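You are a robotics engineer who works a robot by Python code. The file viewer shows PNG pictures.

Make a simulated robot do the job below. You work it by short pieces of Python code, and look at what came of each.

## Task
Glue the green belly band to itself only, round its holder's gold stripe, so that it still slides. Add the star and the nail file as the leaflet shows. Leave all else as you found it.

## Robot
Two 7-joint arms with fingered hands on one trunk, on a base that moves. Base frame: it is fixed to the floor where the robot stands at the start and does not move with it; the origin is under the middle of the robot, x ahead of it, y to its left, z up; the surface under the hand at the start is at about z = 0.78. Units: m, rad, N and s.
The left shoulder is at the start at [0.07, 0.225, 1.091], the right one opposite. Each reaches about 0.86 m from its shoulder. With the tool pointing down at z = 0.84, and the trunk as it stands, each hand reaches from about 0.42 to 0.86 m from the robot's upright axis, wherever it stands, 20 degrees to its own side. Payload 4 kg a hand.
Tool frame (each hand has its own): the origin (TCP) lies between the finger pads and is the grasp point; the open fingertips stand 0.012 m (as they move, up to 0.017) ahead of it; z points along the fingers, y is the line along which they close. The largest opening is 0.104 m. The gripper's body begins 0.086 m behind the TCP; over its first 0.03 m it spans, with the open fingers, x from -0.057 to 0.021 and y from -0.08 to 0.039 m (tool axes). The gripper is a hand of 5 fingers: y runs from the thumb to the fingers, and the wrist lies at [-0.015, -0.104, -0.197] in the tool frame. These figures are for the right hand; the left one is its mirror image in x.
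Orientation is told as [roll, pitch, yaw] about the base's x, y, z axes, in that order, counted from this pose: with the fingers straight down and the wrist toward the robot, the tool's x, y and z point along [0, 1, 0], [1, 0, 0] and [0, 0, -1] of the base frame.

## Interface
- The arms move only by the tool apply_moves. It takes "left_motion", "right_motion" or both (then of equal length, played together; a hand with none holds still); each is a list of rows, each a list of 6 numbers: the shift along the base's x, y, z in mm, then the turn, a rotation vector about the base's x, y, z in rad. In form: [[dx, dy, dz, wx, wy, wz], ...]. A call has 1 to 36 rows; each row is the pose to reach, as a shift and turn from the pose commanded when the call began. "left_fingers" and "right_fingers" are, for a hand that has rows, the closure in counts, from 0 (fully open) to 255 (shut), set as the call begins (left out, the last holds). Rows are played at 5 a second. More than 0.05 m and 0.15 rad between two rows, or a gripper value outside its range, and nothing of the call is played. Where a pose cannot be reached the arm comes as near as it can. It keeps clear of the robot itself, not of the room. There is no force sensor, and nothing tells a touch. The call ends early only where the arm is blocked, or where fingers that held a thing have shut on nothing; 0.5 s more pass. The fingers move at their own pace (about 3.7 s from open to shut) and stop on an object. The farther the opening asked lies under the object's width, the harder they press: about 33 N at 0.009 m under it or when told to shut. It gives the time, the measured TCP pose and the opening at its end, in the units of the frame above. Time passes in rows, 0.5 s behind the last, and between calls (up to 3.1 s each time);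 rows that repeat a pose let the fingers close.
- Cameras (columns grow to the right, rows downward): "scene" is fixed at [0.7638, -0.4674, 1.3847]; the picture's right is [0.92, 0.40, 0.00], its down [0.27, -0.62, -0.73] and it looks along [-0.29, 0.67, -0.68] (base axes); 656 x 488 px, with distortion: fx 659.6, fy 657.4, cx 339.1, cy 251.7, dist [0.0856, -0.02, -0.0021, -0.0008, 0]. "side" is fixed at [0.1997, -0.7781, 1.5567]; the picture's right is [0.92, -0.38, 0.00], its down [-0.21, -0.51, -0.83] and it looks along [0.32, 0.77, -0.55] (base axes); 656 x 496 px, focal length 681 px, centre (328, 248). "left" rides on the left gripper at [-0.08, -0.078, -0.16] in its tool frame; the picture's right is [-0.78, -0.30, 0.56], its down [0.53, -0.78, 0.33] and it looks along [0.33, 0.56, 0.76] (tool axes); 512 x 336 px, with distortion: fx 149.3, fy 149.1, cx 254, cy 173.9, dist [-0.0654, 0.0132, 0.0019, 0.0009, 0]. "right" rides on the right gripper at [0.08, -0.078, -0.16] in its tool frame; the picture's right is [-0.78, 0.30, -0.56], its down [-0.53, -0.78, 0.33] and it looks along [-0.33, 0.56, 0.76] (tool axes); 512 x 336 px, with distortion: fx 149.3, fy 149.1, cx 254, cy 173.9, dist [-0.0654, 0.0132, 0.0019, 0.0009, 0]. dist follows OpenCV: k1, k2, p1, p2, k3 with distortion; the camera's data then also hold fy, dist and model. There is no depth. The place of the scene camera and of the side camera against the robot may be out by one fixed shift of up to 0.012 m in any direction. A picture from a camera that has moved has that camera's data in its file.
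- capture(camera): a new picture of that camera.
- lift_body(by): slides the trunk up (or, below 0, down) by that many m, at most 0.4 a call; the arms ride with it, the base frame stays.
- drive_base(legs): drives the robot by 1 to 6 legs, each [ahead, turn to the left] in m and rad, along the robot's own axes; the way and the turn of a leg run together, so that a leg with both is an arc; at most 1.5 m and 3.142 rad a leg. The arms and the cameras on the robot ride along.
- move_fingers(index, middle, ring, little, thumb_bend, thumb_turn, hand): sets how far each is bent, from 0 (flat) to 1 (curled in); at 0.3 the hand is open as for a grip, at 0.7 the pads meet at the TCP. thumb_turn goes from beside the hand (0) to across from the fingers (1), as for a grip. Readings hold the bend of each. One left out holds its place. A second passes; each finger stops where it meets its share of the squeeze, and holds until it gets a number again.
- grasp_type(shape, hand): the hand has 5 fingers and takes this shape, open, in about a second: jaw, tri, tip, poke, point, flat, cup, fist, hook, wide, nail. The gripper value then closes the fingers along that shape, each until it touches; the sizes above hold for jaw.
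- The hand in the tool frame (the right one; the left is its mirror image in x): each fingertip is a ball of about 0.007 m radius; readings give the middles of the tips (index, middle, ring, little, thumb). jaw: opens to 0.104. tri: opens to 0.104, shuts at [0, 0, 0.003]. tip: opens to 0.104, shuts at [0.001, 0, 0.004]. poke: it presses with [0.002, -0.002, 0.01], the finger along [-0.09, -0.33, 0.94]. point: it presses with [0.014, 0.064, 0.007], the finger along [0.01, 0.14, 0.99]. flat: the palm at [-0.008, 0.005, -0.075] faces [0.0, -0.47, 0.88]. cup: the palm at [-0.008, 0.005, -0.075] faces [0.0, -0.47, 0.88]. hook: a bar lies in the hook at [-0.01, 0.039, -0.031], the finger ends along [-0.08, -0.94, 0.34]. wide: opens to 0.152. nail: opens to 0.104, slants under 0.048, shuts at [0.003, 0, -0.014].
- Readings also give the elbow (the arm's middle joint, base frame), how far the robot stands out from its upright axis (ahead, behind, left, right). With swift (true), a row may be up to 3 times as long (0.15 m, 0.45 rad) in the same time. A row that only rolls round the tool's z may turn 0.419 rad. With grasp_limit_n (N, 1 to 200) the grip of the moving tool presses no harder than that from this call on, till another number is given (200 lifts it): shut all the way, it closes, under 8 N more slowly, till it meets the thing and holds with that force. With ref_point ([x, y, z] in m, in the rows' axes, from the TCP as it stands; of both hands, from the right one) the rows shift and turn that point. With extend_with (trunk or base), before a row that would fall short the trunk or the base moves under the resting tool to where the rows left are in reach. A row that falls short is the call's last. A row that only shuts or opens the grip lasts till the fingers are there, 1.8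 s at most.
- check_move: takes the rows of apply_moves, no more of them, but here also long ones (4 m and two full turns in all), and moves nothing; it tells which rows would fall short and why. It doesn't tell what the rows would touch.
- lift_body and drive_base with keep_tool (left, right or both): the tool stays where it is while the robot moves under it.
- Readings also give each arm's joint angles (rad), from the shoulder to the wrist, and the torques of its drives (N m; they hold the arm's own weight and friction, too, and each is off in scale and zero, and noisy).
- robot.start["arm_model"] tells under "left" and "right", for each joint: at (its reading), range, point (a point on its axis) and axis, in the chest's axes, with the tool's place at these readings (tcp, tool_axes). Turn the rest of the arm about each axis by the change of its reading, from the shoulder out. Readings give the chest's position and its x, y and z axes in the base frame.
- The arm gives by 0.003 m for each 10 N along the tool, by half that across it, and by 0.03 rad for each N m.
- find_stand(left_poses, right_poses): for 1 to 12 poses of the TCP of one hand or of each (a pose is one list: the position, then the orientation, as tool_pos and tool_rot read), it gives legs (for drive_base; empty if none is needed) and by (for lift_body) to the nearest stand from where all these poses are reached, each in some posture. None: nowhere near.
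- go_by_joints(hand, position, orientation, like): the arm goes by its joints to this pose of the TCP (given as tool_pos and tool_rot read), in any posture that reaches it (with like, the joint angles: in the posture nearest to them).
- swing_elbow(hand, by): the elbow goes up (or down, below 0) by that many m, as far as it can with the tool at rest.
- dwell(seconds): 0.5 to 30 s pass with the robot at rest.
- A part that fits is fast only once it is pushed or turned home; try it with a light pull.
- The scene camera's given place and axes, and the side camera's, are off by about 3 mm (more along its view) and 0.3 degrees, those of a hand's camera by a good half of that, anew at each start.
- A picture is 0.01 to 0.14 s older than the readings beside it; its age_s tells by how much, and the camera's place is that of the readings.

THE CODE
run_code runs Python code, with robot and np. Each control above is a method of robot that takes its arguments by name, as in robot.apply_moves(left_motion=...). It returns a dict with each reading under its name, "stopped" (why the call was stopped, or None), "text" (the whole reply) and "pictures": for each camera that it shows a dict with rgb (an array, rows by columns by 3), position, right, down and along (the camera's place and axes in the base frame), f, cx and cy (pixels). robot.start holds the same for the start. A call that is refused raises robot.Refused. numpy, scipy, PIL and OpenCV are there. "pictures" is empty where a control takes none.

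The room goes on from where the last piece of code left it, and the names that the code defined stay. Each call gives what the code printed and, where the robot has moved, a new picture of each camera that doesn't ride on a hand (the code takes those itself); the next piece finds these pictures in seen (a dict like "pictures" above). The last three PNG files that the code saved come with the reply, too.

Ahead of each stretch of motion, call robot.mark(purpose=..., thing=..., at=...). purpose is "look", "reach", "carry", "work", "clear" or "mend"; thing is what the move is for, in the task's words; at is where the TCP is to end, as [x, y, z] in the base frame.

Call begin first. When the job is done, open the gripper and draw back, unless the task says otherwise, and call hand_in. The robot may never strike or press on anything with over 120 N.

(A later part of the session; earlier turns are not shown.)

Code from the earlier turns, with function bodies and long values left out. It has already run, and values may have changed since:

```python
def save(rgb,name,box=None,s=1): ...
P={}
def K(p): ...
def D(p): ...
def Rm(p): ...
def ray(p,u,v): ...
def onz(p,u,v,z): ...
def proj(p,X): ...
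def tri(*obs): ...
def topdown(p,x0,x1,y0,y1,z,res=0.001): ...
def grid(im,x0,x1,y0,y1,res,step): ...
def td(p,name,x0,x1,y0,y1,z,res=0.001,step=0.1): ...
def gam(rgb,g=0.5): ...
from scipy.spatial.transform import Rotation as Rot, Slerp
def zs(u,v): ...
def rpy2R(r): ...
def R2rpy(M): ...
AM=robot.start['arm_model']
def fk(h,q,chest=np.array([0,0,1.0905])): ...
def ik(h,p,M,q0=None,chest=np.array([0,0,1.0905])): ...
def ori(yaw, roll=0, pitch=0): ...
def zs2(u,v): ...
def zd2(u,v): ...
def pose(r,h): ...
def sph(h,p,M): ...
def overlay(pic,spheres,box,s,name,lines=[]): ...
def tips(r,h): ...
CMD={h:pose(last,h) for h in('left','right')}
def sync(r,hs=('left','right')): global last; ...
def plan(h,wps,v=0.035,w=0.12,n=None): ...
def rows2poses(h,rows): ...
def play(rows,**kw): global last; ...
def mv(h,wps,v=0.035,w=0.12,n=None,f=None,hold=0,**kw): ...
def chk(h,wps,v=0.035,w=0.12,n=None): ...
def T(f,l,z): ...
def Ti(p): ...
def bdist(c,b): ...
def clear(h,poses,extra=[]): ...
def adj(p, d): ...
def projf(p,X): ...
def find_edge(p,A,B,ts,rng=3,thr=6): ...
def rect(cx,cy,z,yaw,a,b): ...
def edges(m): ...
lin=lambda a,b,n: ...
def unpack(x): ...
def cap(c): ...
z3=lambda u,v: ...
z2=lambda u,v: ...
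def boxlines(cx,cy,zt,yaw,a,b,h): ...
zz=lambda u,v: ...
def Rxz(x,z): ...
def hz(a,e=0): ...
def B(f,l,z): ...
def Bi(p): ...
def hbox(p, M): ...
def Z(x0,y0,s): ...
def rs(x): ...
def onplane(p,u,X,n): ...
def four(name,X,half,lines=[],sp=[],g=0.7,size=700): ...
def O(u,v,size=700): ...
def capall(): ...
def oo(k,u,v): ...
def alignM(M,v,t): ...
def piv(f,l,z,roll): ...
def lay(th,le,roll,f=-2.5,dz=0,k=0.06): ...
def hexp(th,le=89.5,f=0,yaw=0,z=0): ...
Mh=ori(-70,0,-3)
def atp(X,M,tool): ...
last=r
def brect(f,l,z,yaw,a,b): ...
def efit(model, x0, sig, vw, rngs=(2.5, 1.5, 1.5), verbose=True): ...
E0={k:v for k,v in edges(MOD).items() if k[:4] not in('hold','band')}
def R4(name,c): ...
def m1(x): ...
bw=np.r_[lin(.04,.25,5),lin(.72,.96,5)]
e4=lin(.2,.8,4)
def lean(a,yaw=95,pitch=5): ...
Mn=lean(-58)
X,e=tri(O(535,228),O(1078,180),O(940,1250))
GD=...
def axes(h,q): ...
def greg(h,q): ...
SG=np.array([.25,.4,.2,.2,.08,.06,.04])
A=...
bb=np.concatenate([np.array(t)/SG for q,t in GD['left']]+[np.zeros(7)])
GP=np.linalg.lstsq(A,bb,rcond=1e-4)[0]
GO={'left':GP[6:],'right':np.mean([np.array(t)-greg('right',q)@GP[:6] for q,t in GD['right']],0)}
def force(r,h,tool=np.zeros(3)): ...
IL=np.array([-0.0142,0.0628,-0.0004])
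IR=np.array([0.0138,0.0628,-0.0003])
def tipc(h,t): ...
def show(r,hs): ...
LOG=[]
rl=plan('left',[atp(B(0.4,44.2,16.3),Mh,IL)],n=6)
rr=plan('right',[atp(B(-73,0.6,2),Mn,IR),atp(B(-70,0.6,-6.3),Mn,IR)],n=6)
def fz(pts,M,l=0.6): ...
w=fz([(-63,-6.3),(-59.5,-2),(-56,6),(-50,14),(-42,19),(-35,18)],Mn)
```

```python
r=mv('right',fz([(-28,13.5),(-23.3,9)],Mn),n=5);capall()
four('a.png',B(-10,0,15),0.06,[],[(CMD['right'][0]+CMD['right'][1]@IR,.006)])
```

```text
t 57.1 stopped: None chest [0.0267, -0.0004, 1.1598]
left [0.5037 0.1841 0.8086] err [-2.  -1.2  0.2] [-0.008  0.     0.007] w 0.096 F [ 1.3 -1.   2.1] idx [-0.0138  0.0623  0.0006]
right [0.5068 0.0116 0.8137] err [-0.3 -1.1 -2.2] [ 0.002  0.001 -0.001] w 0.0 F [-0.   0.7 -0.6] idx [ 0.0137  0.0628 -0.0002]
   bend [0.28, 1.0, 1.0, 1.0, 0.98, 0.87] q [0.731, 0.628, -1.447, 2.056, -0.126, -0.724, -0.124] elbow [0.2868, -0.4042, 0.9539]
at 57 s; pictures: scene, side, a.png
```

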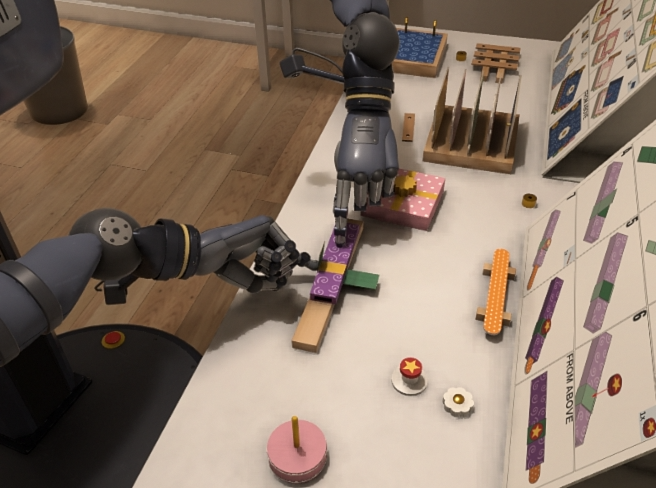

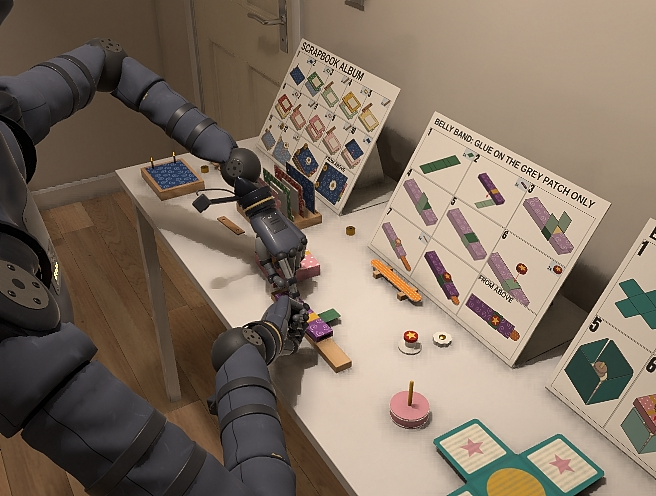

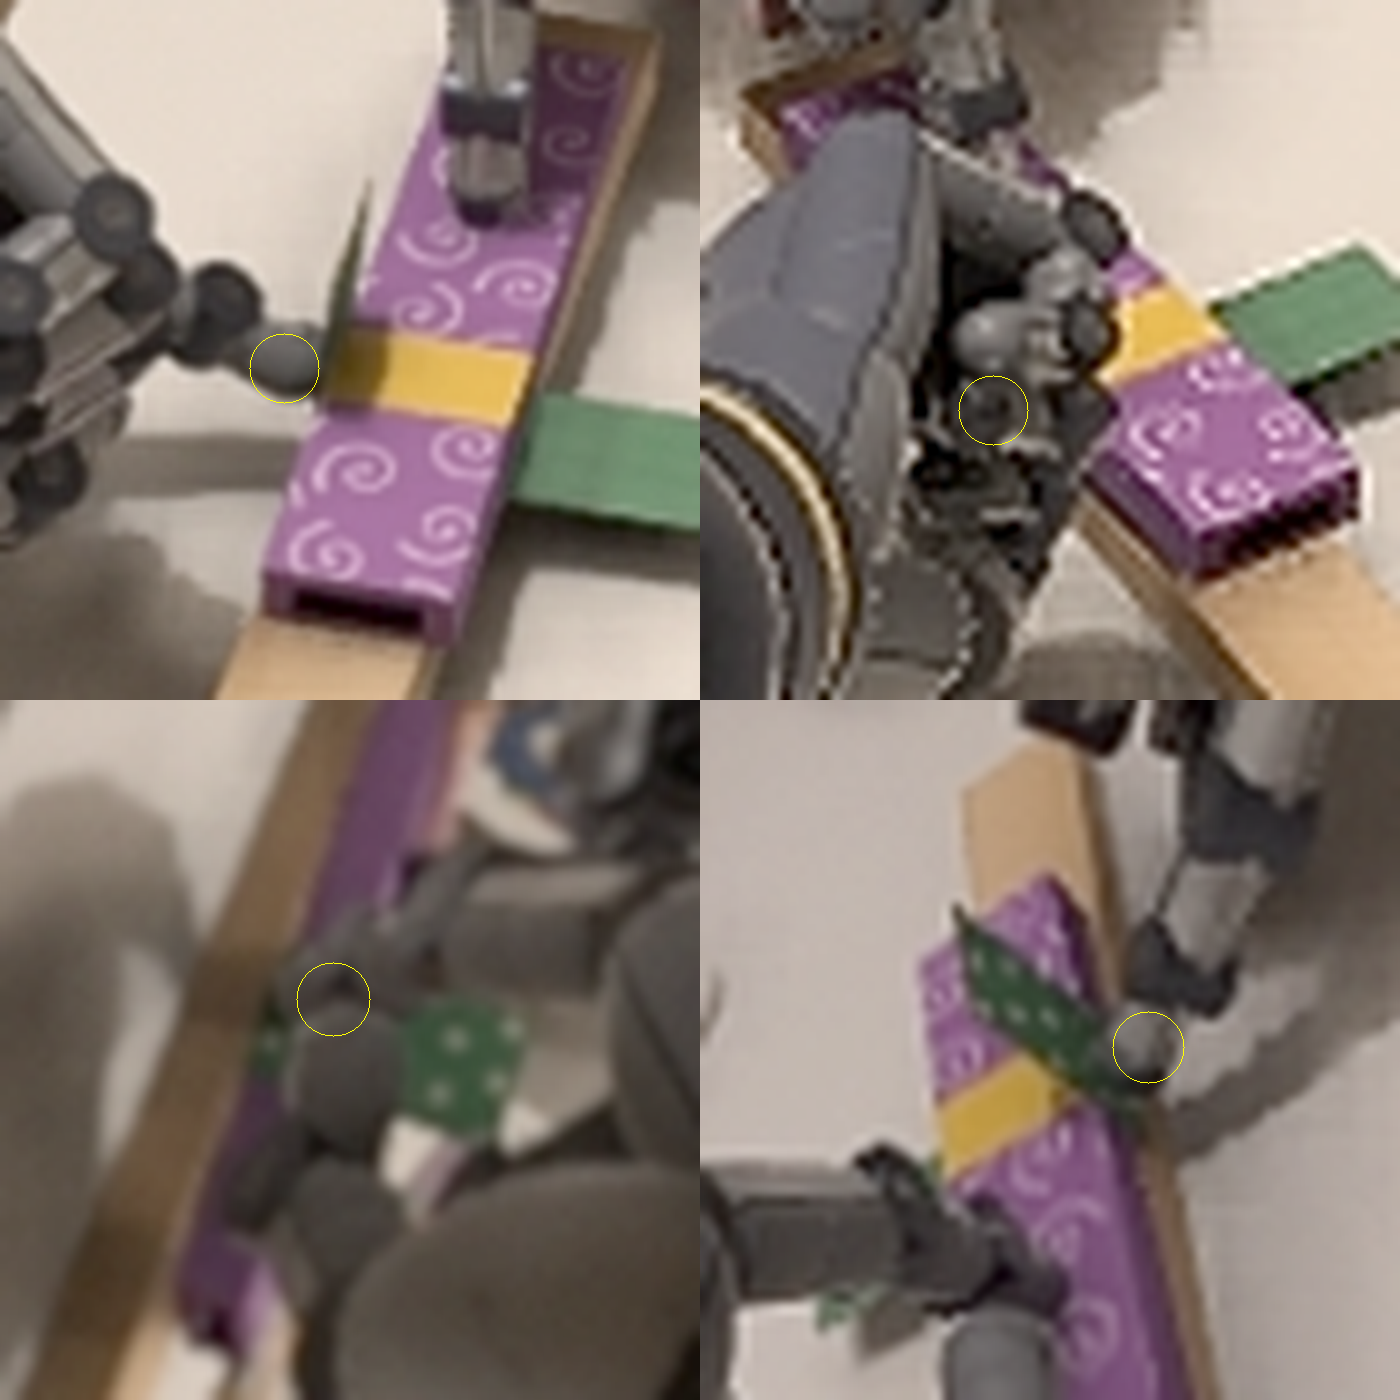

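```python
PF=[([0.0138,0.0628,0],.007),([0.0135,0.060,-0.016],.009),([0.013,0.05,-0.037],.01),([0.012,0.022,-0.066],.012),([-0.011,0.012,-0.022],.01),([-0.028,0.008,-0.028],.01),([-0.043,0.003,-0.04],.01),([-0.01,0.026,-0.066],.013),([-0.03,0.022,-0.07],.012),([-0.047,0.013,-0.078],.012),([0.017,0.03,-0.027],.008),([0.015,0.008,-0.027],.011)]
def allsp(h,p,M,ex):
    s=np.array([-1,1,1]) if h=='left' else np.ones(3);return sph(h,p,M)+[(p+M@(np.array(c)*s),r) for c,r in ex]
def hh(pr,pl,exr=PF,exl=PF):
    return min((round(float(np.linalg.norm(a-b)-ra-rb),3),i,j) for i,(a,ra) in enumerate(allsp('right',*pr,exr)) for j,(b,rb) in enumerate(allsp('left',*pl,exl)))
chest=np.array(last['chest position'])
for yaw in(10,30,50,70):
  for a_ in(45,55):
    M=lean(a_,yaw,8);ps=atp(B(70,0.6,-6),M,IR);p2=atp(B(0,0.6,20),M,IR)
    low=sorted((round(float(c[2]-r-0.7815),3),i) for i,(c,r) in enumerate(allsp('right',*ps,PF)))[2:4]
    q,e,pt=ik('right',*ps,last['right_joint angles'],chest);q2,e2,_=ik('right',*p2,q,chest)
    print(yaw,a_,low,hh(ps,CMD['left']),hh(p2,CMD['left']),round(e,4),q.round(2),round(e2,4),q2[5].round(2),pt[5])
```

```text
10 45 [(0.031, 11), (0.043, 19)] (0.058, 20, 10) (0.03, 9, 9) 0.0 [ 1.21 -0.36 -0.71  0.36  0.67 -1.79  0.43] 0.0 -2.01 [0.6502 0.0657 1.0414]
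10 55 [(0.026, 11), (0.042, 19)] (0.066, 20, 10) (0.03, 9, 9) 0.026 [ 1.33 -0.4  -0.98  0.13  1.04 -1.75  0.36] 0.0 -2.01 [0.6611 0.0545 1.0411]
30 45 [(0.03, 11), (0.042, 19)] (0.071, 9, 9) (0.03, 9, 9) 0.0 [ 1.23 -0.32 -0.65  0.28  0.78 -1.72  0.04] 0.0 -2.01 [0.6704 0.0232 1.0277]
30 55 [(0.026, 11), (0.041, 19)] (0.071, 9, 9) (0.03, 9, 9) 0.0271 [ 1.3  -0.33 -0.91  0.13  1.11 -1.71  0.02] 0.0 -1.96 [0.6768 0.0128 1.0265]
50 45 [(0.029, 11), (0.03, 14)] (0.071, 9, 9) (0.03, 9, 9) 0.0122 [ 1.27 -0.3  -0.67  0.13  0.97 -1.64 -0.38] 0.037 -1.78 [ 0.6836 -0.0152  1.0102]
50 55 [(0.024, 11), (0.027, 14)] (0.071, 9, 9) (0.03, 9, 9) 0.0391 [ 1.28 -0.27 -1.03  0.13  1.38 -1.68 -0.32] 0.0 -1.85 [ 0.6861 -0.0246  1.0073]
70 45 [(0.014, 14), (0.015, 15)] (0.071, 9, 9) (0.03, 9, 9) 0.035 [ 1.26 -0.24 -0.96  0.13  1.39 -1.62 -0.71] 0.0 -1.79 [ 0.6883 -0.0432  0.993 ]
70 55 [(0.008, 10), (0.008, 14)] (0.071, 9, 9) (0.03, 9, 9) 0.0601 [ 1.28 -0.21 -1.42  0.13  1.9  -1.65 -0.65] 0.0092 -1.81 [ 0.6892 -0.0519  0.987 ]
at 57 s; pictures: none, as the robot has not moved
```

```python
Mf=lean(34,18,0)
robot.mark(purpose='reach',thing='green belly band',at=B(75,0,20).tolist())
r=mv('right',[atp(B(-45,-2,13),Mn,IR),atp(B(-62,-22,50),lean(-42,80),IR)],v=0.02)
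r=robot.grasp_type(shape='poke',hand='right');last=r;print(r['right_fingertips'],r['right_bend']);capall()
four('a.png',B(-10,0,15),0.06)
```

```text
t 58.9 stopped: None chest [0.0269, -0.0004, 1.1598]
left [0.5038 0.1842 0.8086] err [-1.9 -1.2  0.2] [-0.008  0.     0.007] w 0.0 F [ 1.  -0.4  2.9] idx [-0.0138  0.0623  0.0006]
right [ 0.4615 -0.0195  0.8456] err [-1.6 -2.1  0.5] [0.005 0.005 0.   ] w 0.0961 F [ 0.7  1.2 -0.8] idx [ 0.0141  0.0621 -0.0001]
   bend [0.29, 1.0, 1.0, 1.0, 0.98, 0.87] q [0.712, 0.737, -1.333, 2.276, 0.143, -0.892, 0.042] elbow [0.265, -0.4343, 0.9667]
[[0.0008, 0.0046, 0.0039], [-0.0095, -0.0043, -0.0418], [-0.0251, -0.0068, -0.0484], [-0.0381, -0.0079, -0.057], [0.0109, 0.0006, -0.0383]] [0.68, 0.9, 0.91, 0.93, 1.0, 0.93]
at 61 s; pictures: scene, side, a.png
```

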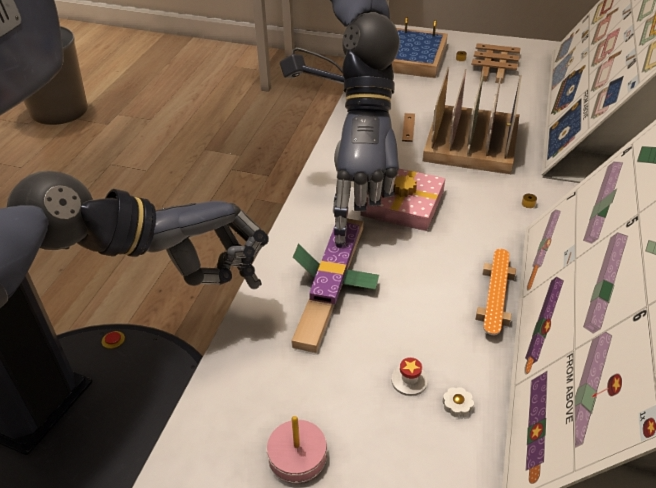

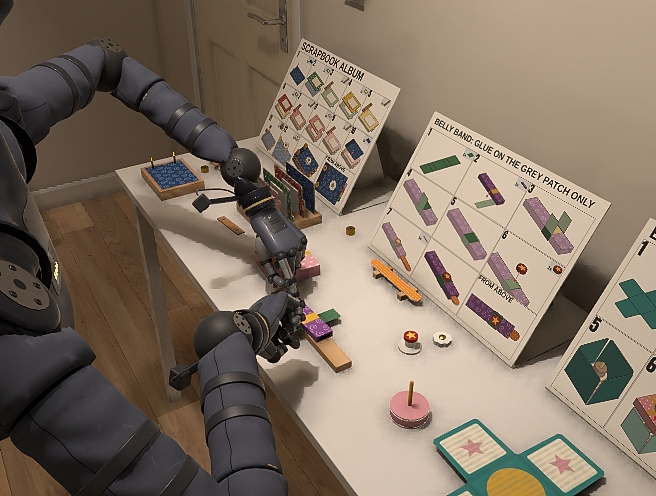

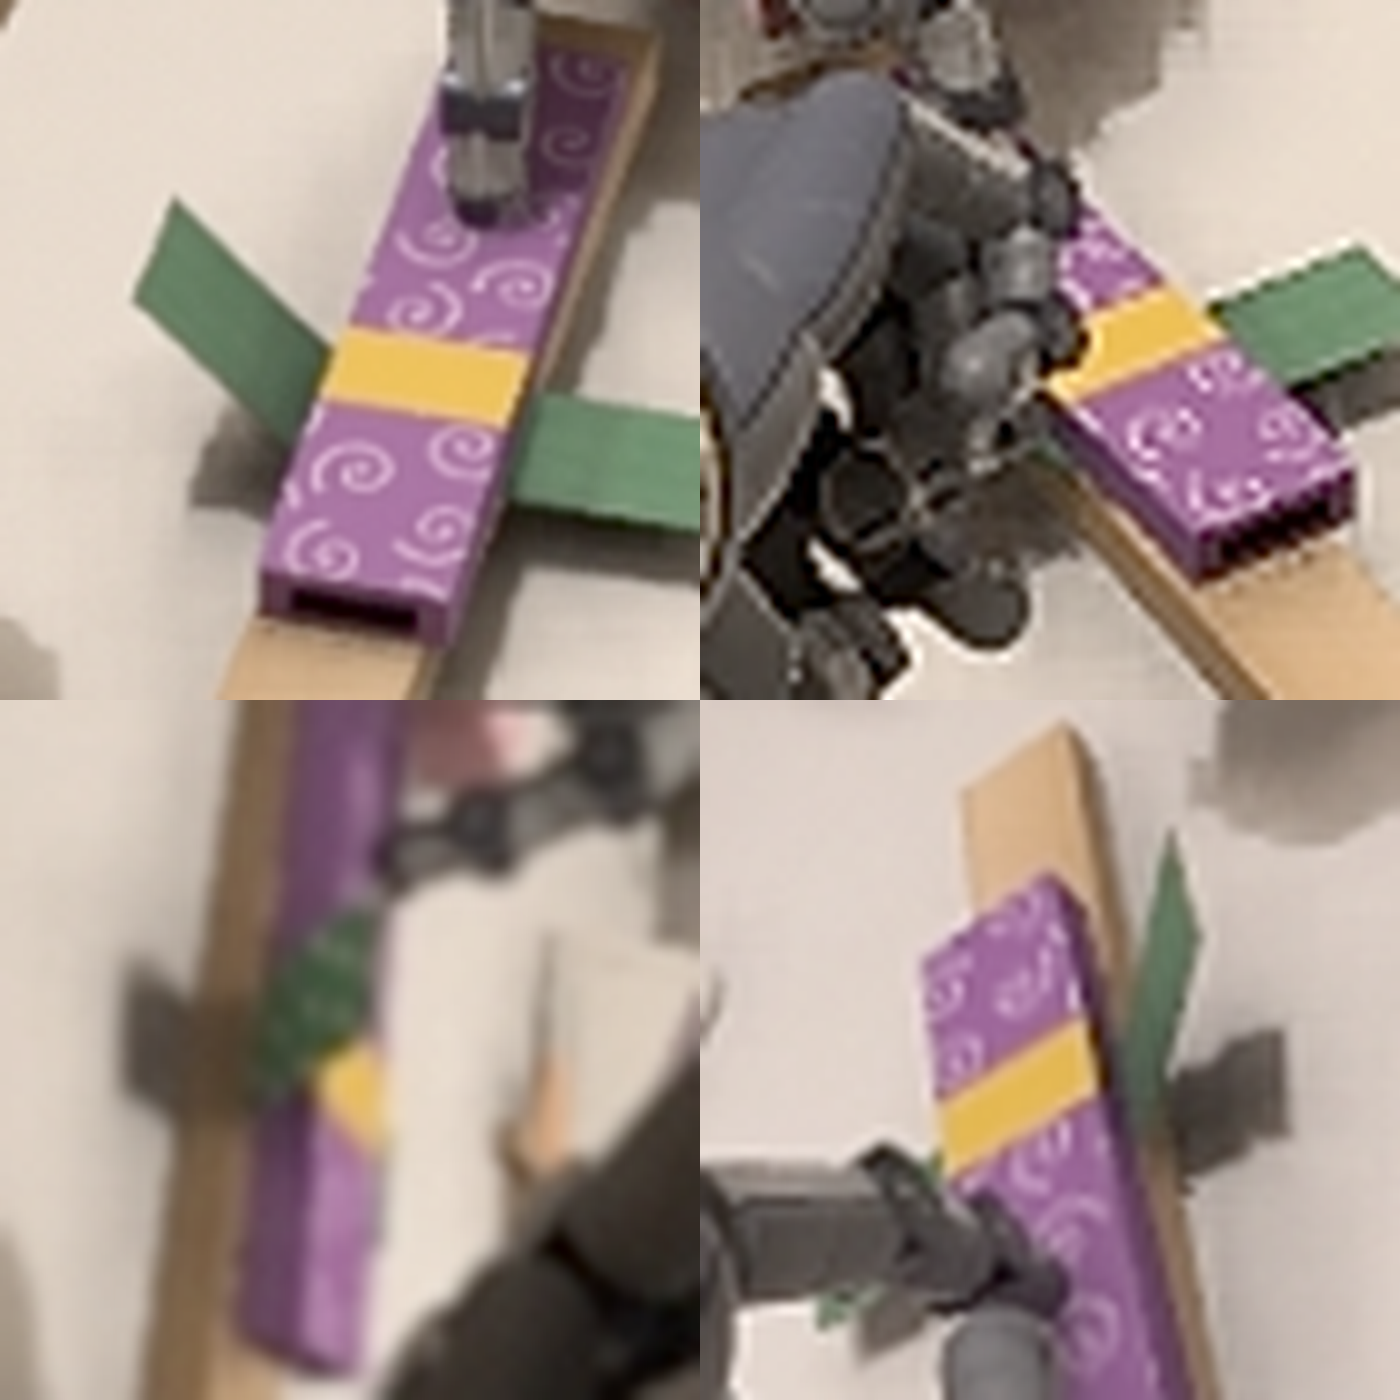

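```python
for a_,b_ in[((175,196),(1203,935)),((133,298),(1172,828))]:
    X,e=tri(O(*a_),O(*b_));print(Bi(X),e)
def m2(x):
    h=brect(x[0],x[1],13.0,x[2],32.1,140.2);E_=dict(R4('hold',h),**R4('band',brect(x[3],x[4],0.7,x[5],119.1,26.3)))
    for nme,s_ in(('st0',41.1),('st1',59.3)): t=s_/140.2;E_[nme]=(h[0]+(h[3]-h[0])*t,h[1]+(h[2]-h[1])*t)
    return E_
x,_=efit(m2,np.array([1,20.6,1.5,0.5,0.6,1.]),np.full(6,3.),[(P['scene'],dict(hold0=e4,hold2=lin(.6,.9,3),hold3=lin(.4,.95,10),hold1=lin(.05,.9,10),st0=e4,st1=e4,band0=bw[5:],band2=bw[:5],band1=e4),False)]);print(x.round(2))
IK_=np.array([0.002,0.001,0.0035])
PK=[([0.002,0.001,0.0035],.007),([0.0035,0.007,-0.012],.009),([0.005,0.017,-0.03],.01),([0.012,0.022,-0.066],.012)]+PF[4:10]+[([0.011,0.001,-0.04],.008),([0.008,-0.022,-0.035],.011)]
w=[atp(B(-35,-70,65),lean(-12,58,3),IK_),atp(B(45,-35,55),lean(20,30,0),IK_),atp(B(73,1,16),Mf,IK_)]
rows=chk('right',w);print(min(hh(ps,CMD['left'],PK) for ps in rows2poses('right',rows)))
print(hh(atp(B(0,0,20),Mf,IK_),CMD['left'],PK))
```

```text
[-45.8  12.4  32.9] [0.0003681620452485397, 0.0003681620452486853]
[-44.8 -13.5  32.9] [0.0003804647130659471, 0.0003804647130658868]
big [(0, 'hold2', 0.93), (0, 'hold1', -0.34)] 
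cam [[-0.  0. -0.  0. -0. -0.]]
[ 1.28 21.13  0.98  0.29  1.01  1.89]
19 every row is in reach
right fingertips at the last pose, as now bent (base frame): [[0.595, 0.088, 0.808], [0.616, 0.08, 0.85], [0.622, 0.064, 0.856], [0.629, 0.052, 0.862], [0.612, 0.1, 0.846]]
(0.07, 9, 9)
(0.029, 10, 10)
at 61 s; pictures: scene, side
```

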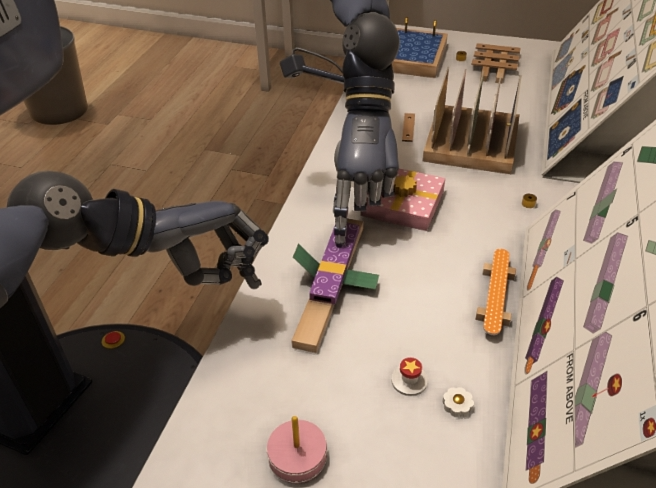

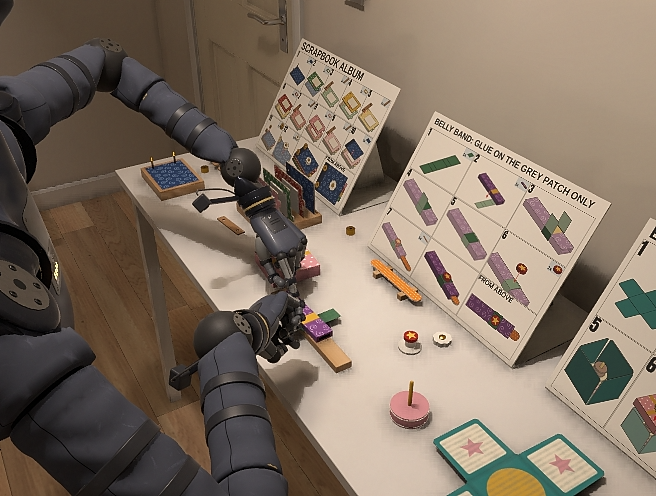

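```python
w=[atp(B(-35,-70,65),lean(-12,58,3),IK_),atp(B(45,-35,55),lean(20,30,0),IK_),atp(B(71,2,16),Mf,IK_),atp(B(71,2.5,2),Mf,IK_)]
r=mv('right',w);capall();print(r['right_fingertips'])
IK_=np.array(r['right_fingertips'][0]);print(tipc('right',IK_),Bi(tips(r,'right')[0]))
four('a.png',B(45,0,5),0.06,[],[(CMD['right'][0]+CMD['right'][1]@IK_,.006)])
```

```text
t 64.7 stopped: None chest [0.027, 0.0, 1.1598]
left [0.5037 0.1844 0.8084] err [-2. -1. -0.] [-0.008  0.     0.005] w 0.0 F [ 0.4 -0.3  3. ] idx [-0.0146  0.0626  0.0009]
right [0.5916 0.0865 0.8003] err [-0.2 -2.7 -0.8] [ 0.004  0.005 -0.   ] w 0.0001 F [-0.4 -0.2  1. ] idx [0.003  0.0001 0.0032]
   bend [0.71, 0.93, 0.95, 0.96, 1.0, 1.0] q [1.208, -0.154, -1.297, 0.698, 1.148, -1.4, 0.529] elbow [0.4034, -0.1536, 1.051]
[[0.003, 0.0001, 0.0032], [-0.0091, -0.0041, -0.0467], [-0.0255, -0.0065, -0.0546], [-0.0369, -0.0076, -0.0612], [0.0064, -0.0029, -0.0407]]
[70.3  3.3  2.8] [70.1  0.6  2.1]
at 65 s; pictures: scene, side, a.png
```

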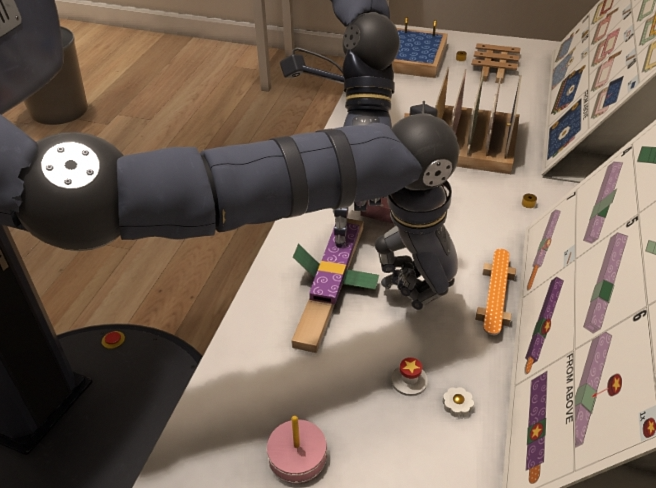

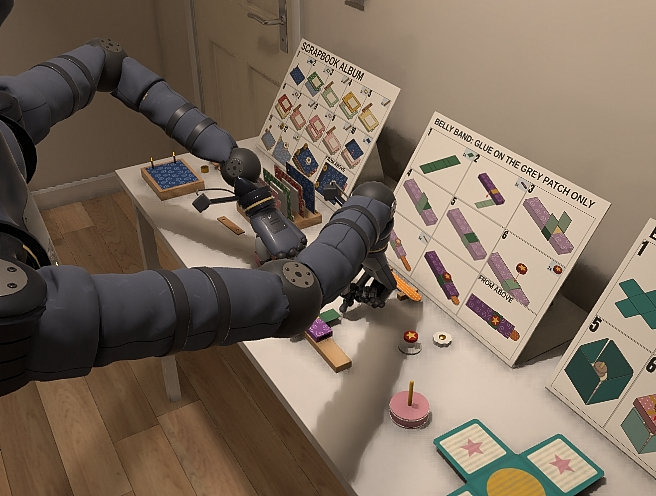

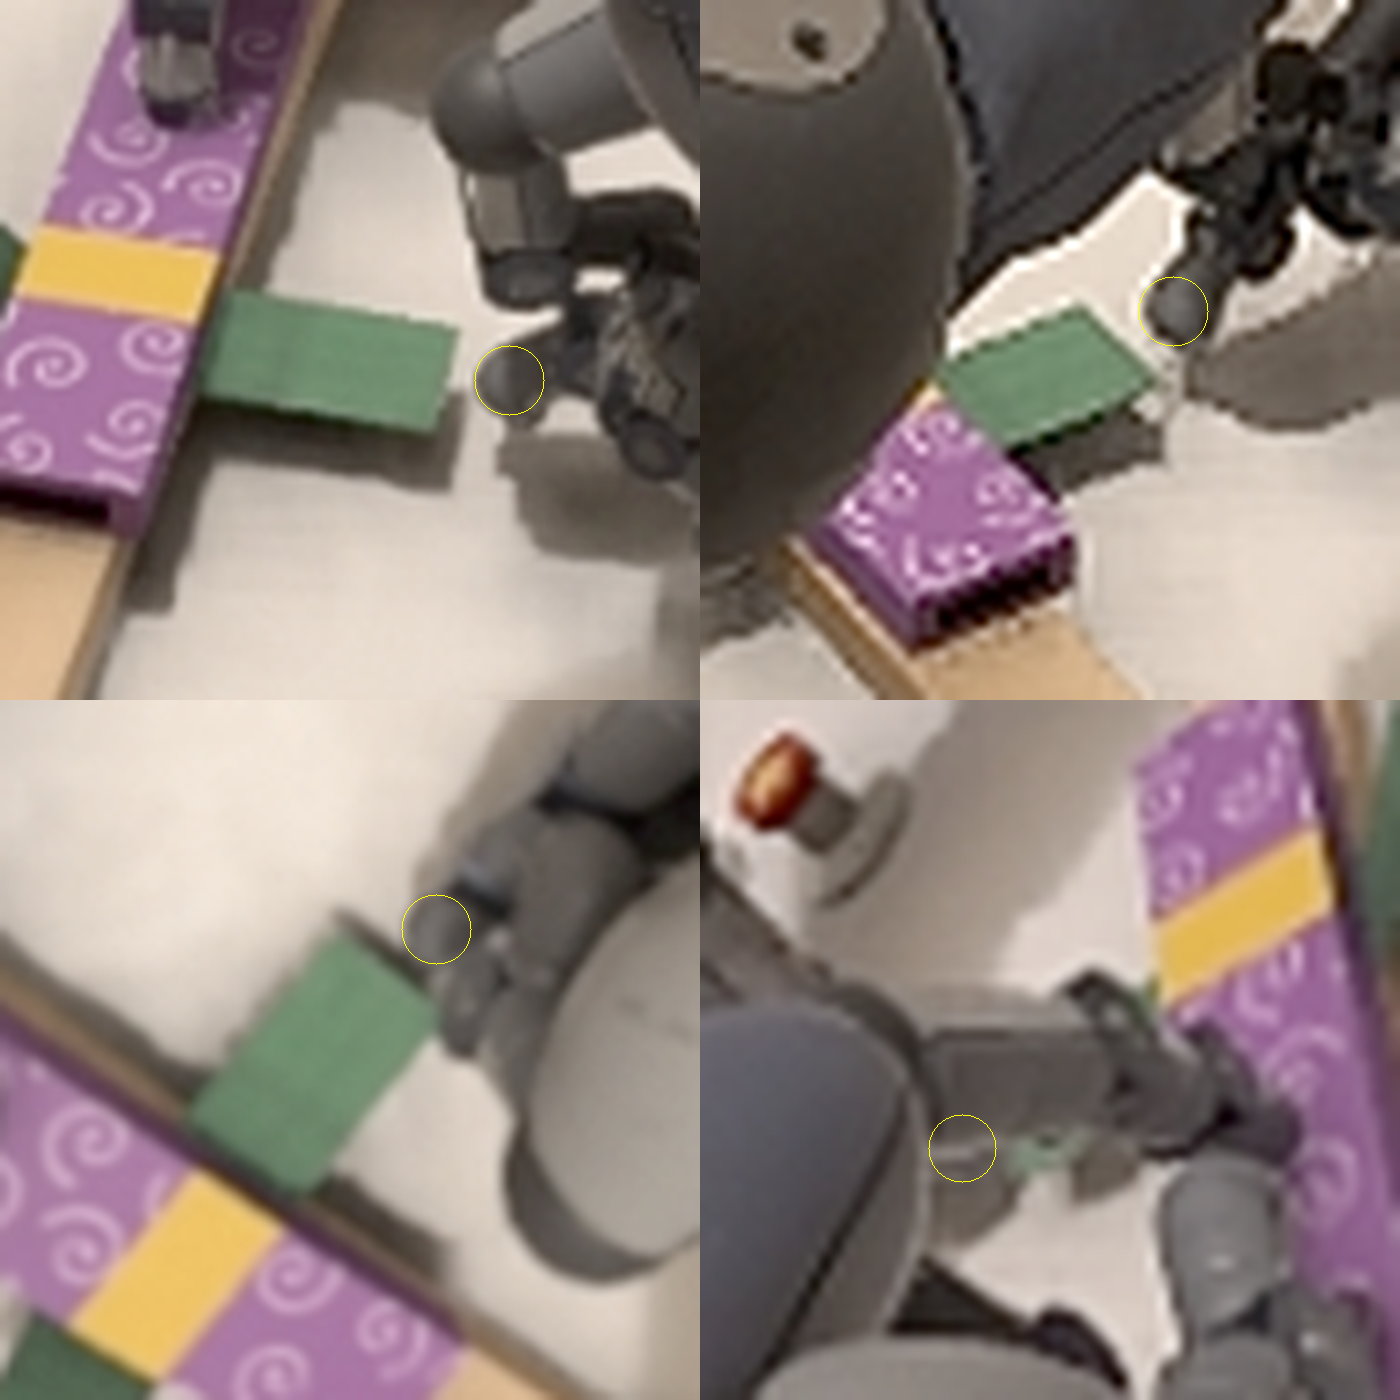

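```python
def fz(pts,M,l=0.6,t=None): return [atp(B(p[0],l if len(p)<3 else p[2],p[1]),M,IK_ if t is None else t) for p in pts]
w=fz([(68.5,-6,2.5),(62,-6.3,2.5),(58.5,-2,2.5),(55,6,2.3),(49,14,2),(41,19),(33,18),(27.5,15),(24.8,13.5),(23,18),(19,21.3),(13,21.3)],Mf,1.3)
robot.mark(purpose='work',thing='green belly band',at=w[-1][0].tolist())
r=mv('right',w,v=0.006);capall()
four('a.png',B(0,0,15),0.06,[],[(CMD['right'][0]+CMD['right'][1]@IK_,.006)])
```

```text
t 68.8 stopped: None chest [0.0264, -0.0011, 1.1617]
left [0.503  0.1834 0.808 ] err [-2.8 -1.8 -0.4] [-0.008  0.003 -0.002] w 0.0 F [-0.7  0.1  3.4] idx [-0.0144  0.062  -0.0003]
right [0.535  0.0772 0.8175] err [-0.2 -1.5 -2. ] [0.005 0.002 0.001] w 0.0001 F [ 1.7 -0.3  0.8] idx [0.0015 0.0012 0.003 ]
   bend [0.7, 0.93, 0.95, 0.96, 1.0, 1.0] q [1.257, 0.042, -1.473, 1.154, 1.274, -1.408, 0.819] elbow [0.4109, -0.2173, 1.0605]
at 69 s; pictures: scene, side, a.png
```

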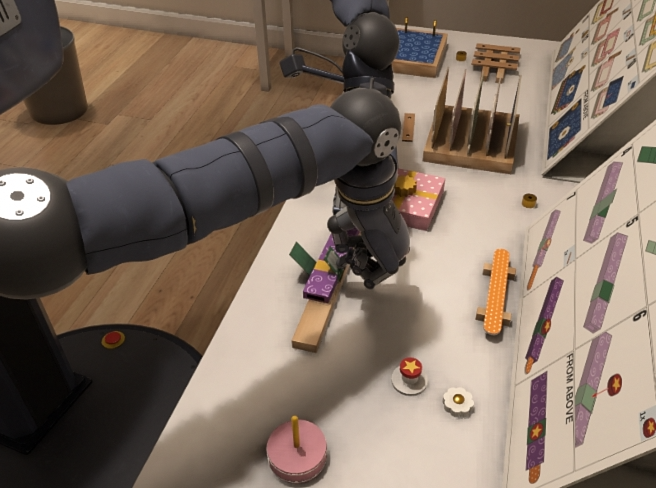

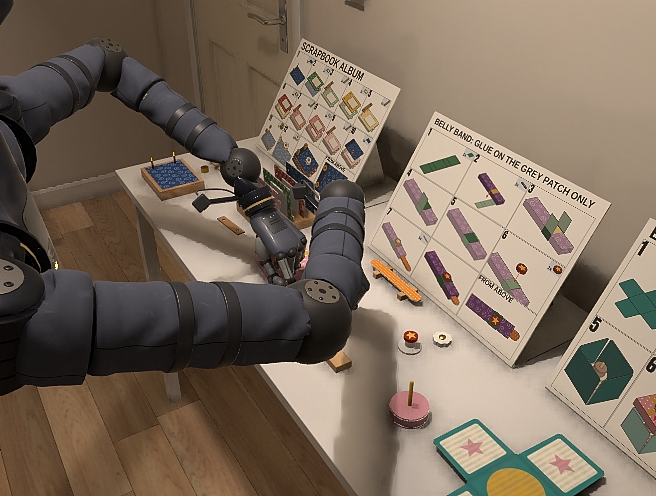

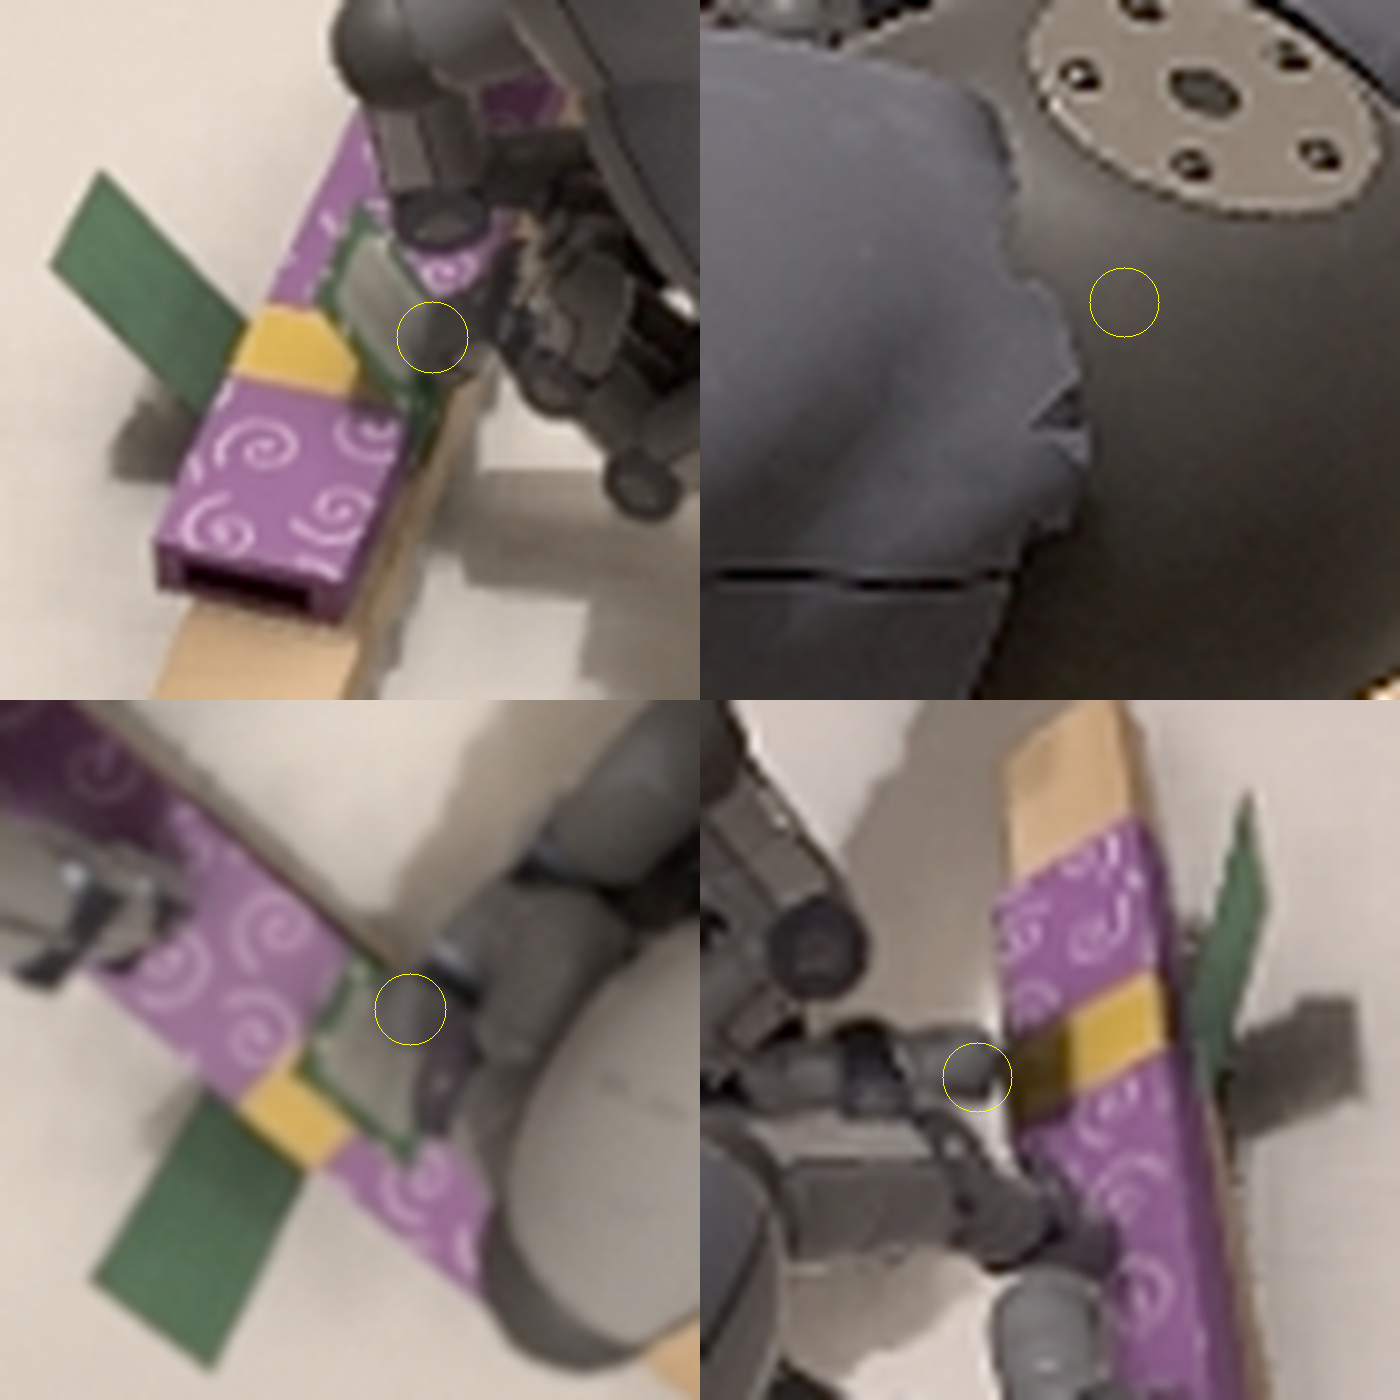

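```python
def hfit(x0,vw,rngs=(3,2,1.5)):
    def m(x):
        h=brect(x[0],x[1],13.0,x[2],32.1,140.2);E_=dict(E0,**R4('hold',h))
        for nme,s_ in(('st0',41.1),('st1',59.3)): t=s_/140.2;E_[nme]=(h[0]+(h[3]-h[0])*t,h[1]+(h[2]-h[1])*t)
        return E_
    x,v=efit(m,np.array(x0,float),np.full(3,4.),vw,rngs);print('holder f,l,yaw',x.round(2),'f at band',round(x[0]+20*np.sin(np.radians(x[2])),2));return x
print([Bi(onz(*O(*u),B(0,0,13)[2])) for u in[(156,541),(345,588),(228,373),(263,305)]])
HX=hfit([-2,20.5,-4],[(P['scene'],dict(hold0=e4,hold3=np.r_[lin(.3,.5,4),lin(.82,.96,4)],hold1=lin(.03,.22,5),st0=lin(.1,.6,4)),False)])
for a_,b_ in[((360,205),(283,1060)),((316,297),(408,1165))]:
    X,e=tri(O(*a_),O(*b_));print('flap end',Bi(X),e)
for a_,b_,c_ in[((100,170),(1268,910),(90,1278)),((50,264),(1248,790),(212,1372))]:
    X,e=tri(O(*a_),O(*b_),O(*c_));print('near end',Bi(X),e)
overlay(P['scene'],[],(295,235,365,305),14,'a.png');
```

```text
[array([-20. , -48.4,  13. ]), array([ 12.4, -50.5,  13. ]), array([-20. ,  -7.8,  13. ]), array([-19. ,   9.7,  13. ])]
big [] 
cam [[ 0.  0.  0. -0.  0.  0.]]
holder f,l,yaw [-2.61 21.03 -1.81] f at band -3.24
flap end [-3.6 15.7 34.6] [0.0002465825806254433, 0.0002465825806254069]
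flap end [ -3.9 -10.   36.7] [0.00024543222645650667, 0.00024543222645658083]
near end [-48.8  15.3  32.1] [0.0002404706421962901, 0.0002580500122196266, 0.000134251071746902]
near end [-49.9  -9.9  32.6] [0.00028309573591720996, 0.0004951614286363725, 0.0002350877308858073]
at 69 s; pictures: a.png
```

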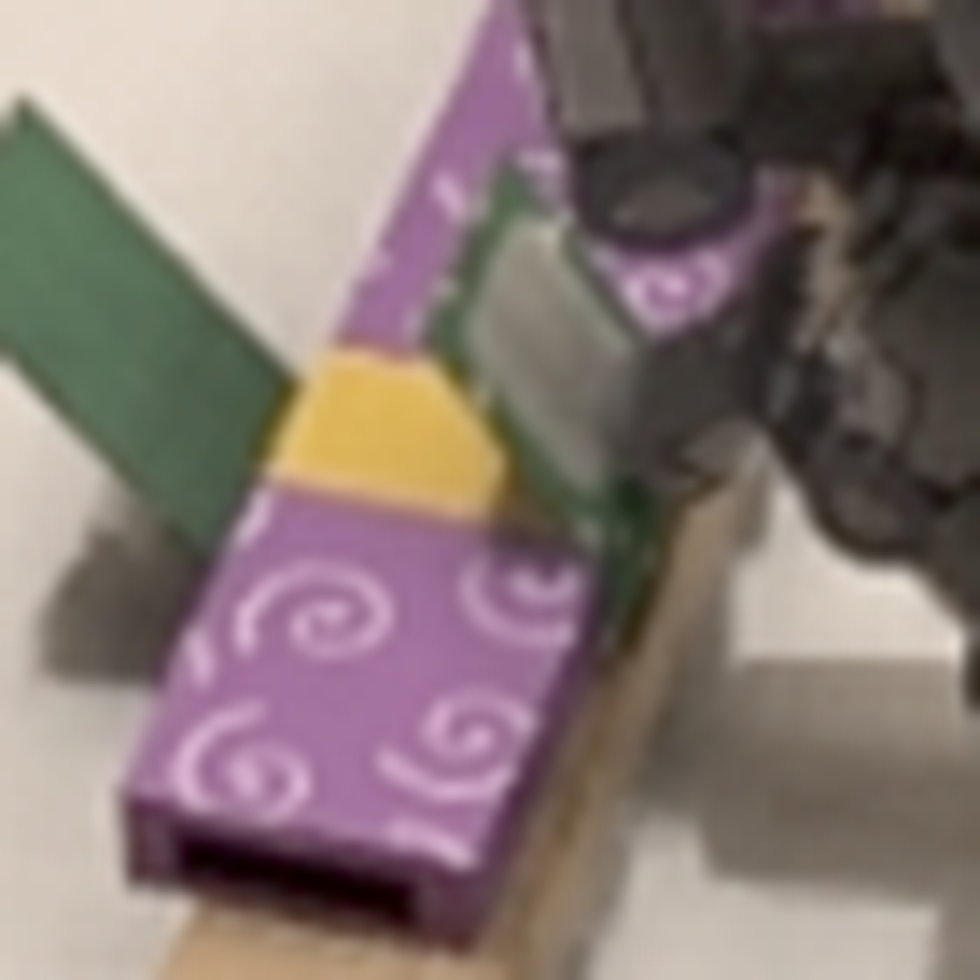

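```python
IK_=np.array([0.002,0.0008,0.003])
w=fz([(13,24),(9,28),(4,27),(1.5,22.5),(1.5,18)],Mf,2.3)
r=mv('right',w,v=0.006,hold=2);capall()
four('a.png',B(0,0,15),0.06,[],[(CMD['right'][0]+CMD['right'][1]@IK_,.006)])
```

```text
t 71.0 stopped: None chest [0.0259, -0.0011, 1.1617]
left [0.5026 0.1834 0.8079] err [-3.2 -1.8 -0.5] [-0.008  0.001 -0.001] w 0.096 F [-1.3  0.6  3.8] idx [-0.0137  0.0625  0.0004]
right [0.5232 0.0777 0.8147] err [ 0.5 -1.1 -1.8] [0.005 0.002 0.002] w 0.0001 F [ 0.1 -0.4  3.2] idx [ 0.0032 -0.0026  0.0021]
   bend [0.72, 0.93, 0.95, 0.96, 1.0, 1.0] q [1.241, 0.061, -1.477, 1.215, 1.258, -1.412, 0.859] elbow [0.4104, -0.2251, 1.0565]
at 71 s; pictures: scene, side, a.png
```

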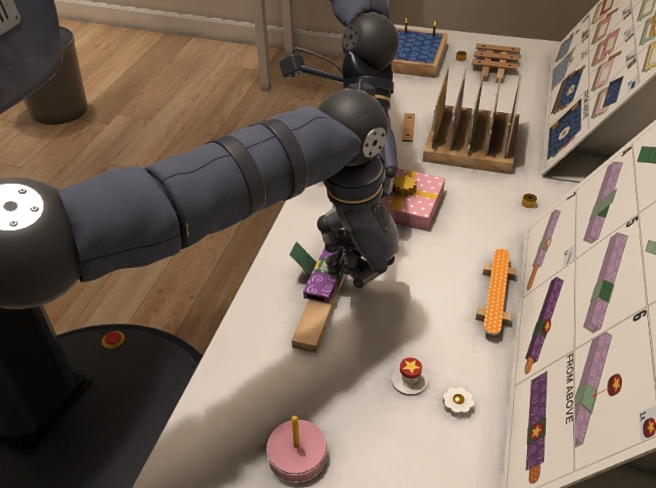

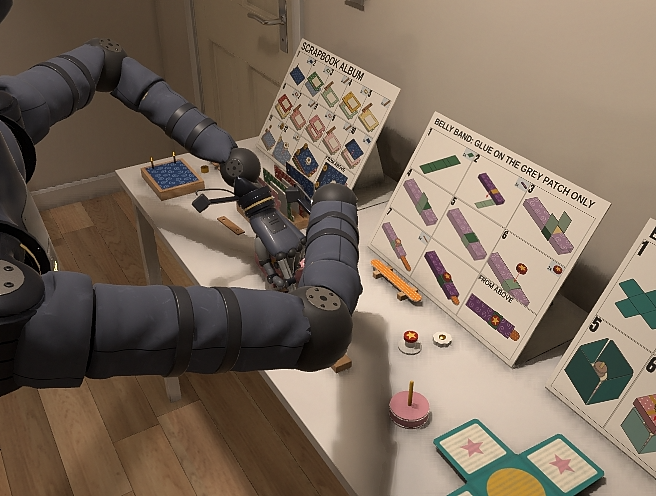

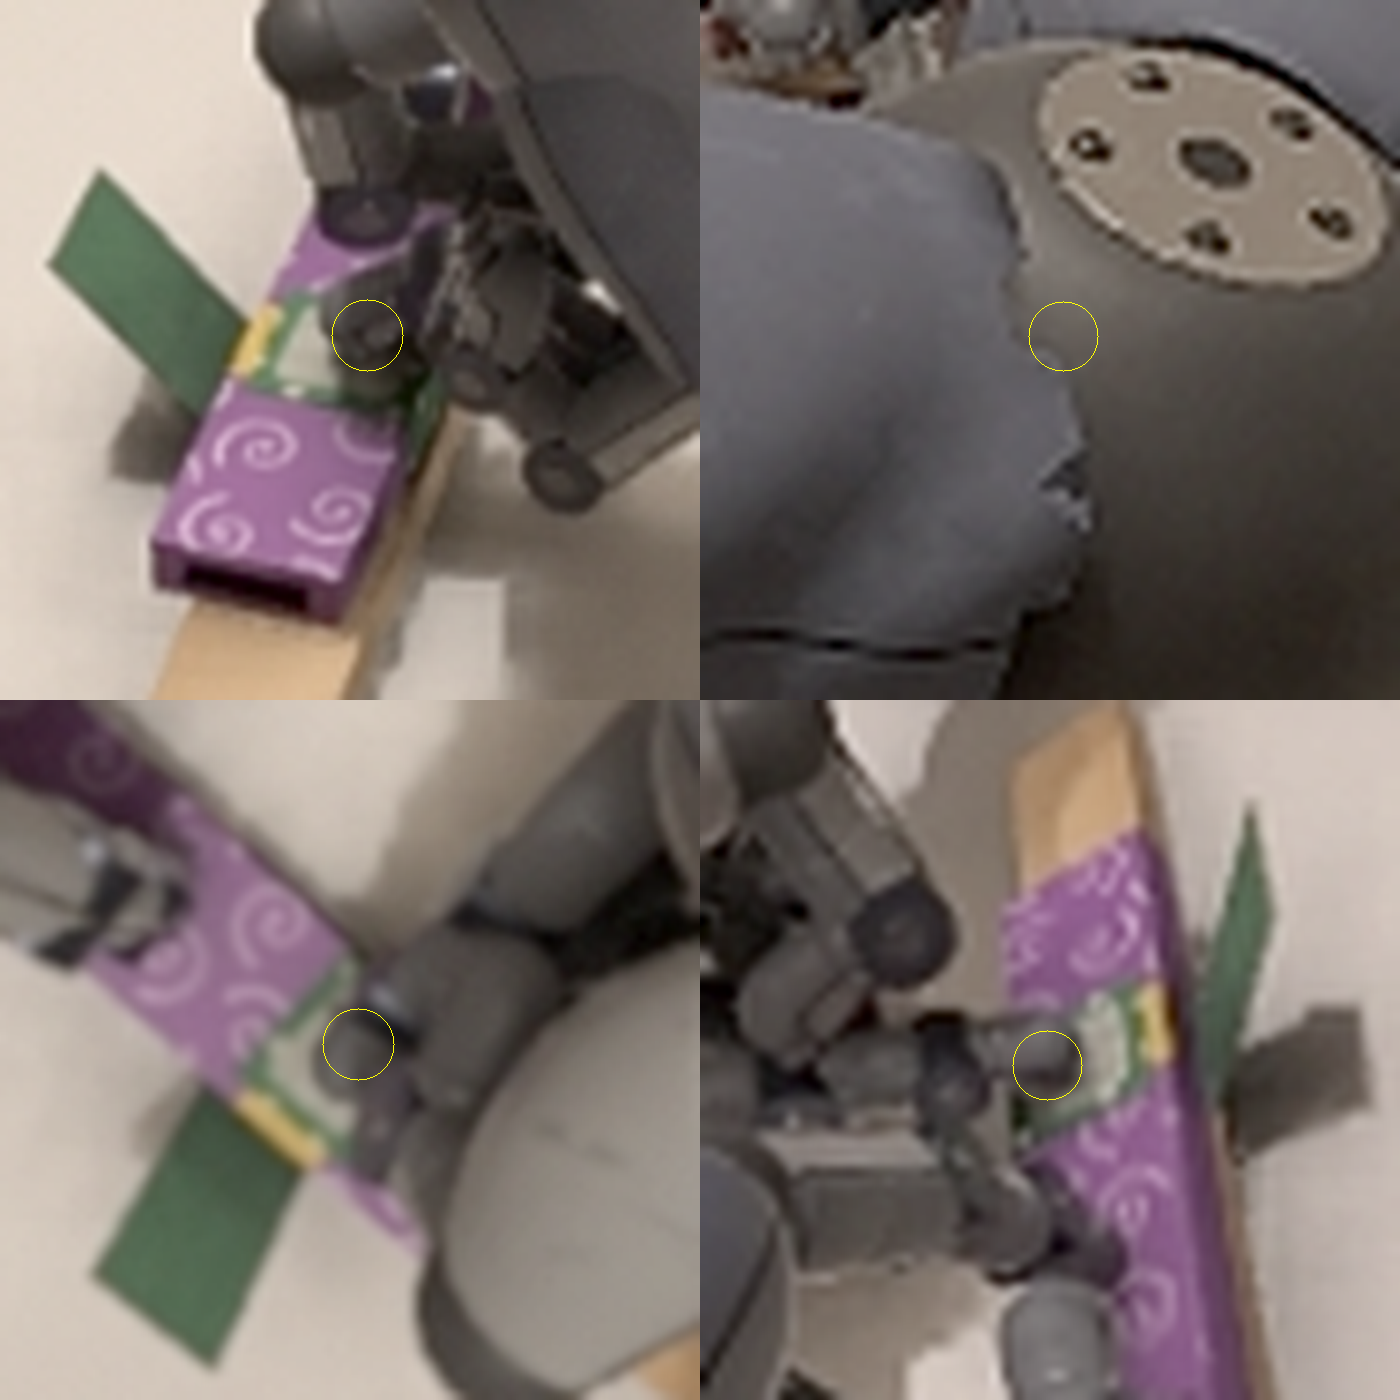

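```python
r=robot.dwell(seconds=1.5)
r=mv('right',fz([(1.5,28)],Mf,2.3),n=3);capall()
four('a.png',B(0,0,15),0.05)
```

```text
t 73.8 stopped: None chest [0.0281, 0.0005, 1.1602]
left [0.5029 0.1835 0.808 ] err [-2.9 -1.7 -0.4] [-0.008  0.001 -0.   ] w 0.0 F [-0.6 -0.6  2.7] idx [-0.0137  0.0625  0.0004]
right [0.5235 0.0775 0.8254] err [ 0.8 -1.3 -1.1] [0.005 0.002 0.002] w 0.0001 F [0.1 0.2 0.1] idx [0.0017 0.0023 0.004 ]
   bend [0.7, 0.93, 0.95, 0.96, 1.0, 1.0] q [1.255, 0.066, -1.466, 1.23, 1.265, -1.431, 0.867] elbow [0.4107, -0.229, 1.0609]
at 74 s; pictures: scene, side, a.png
```

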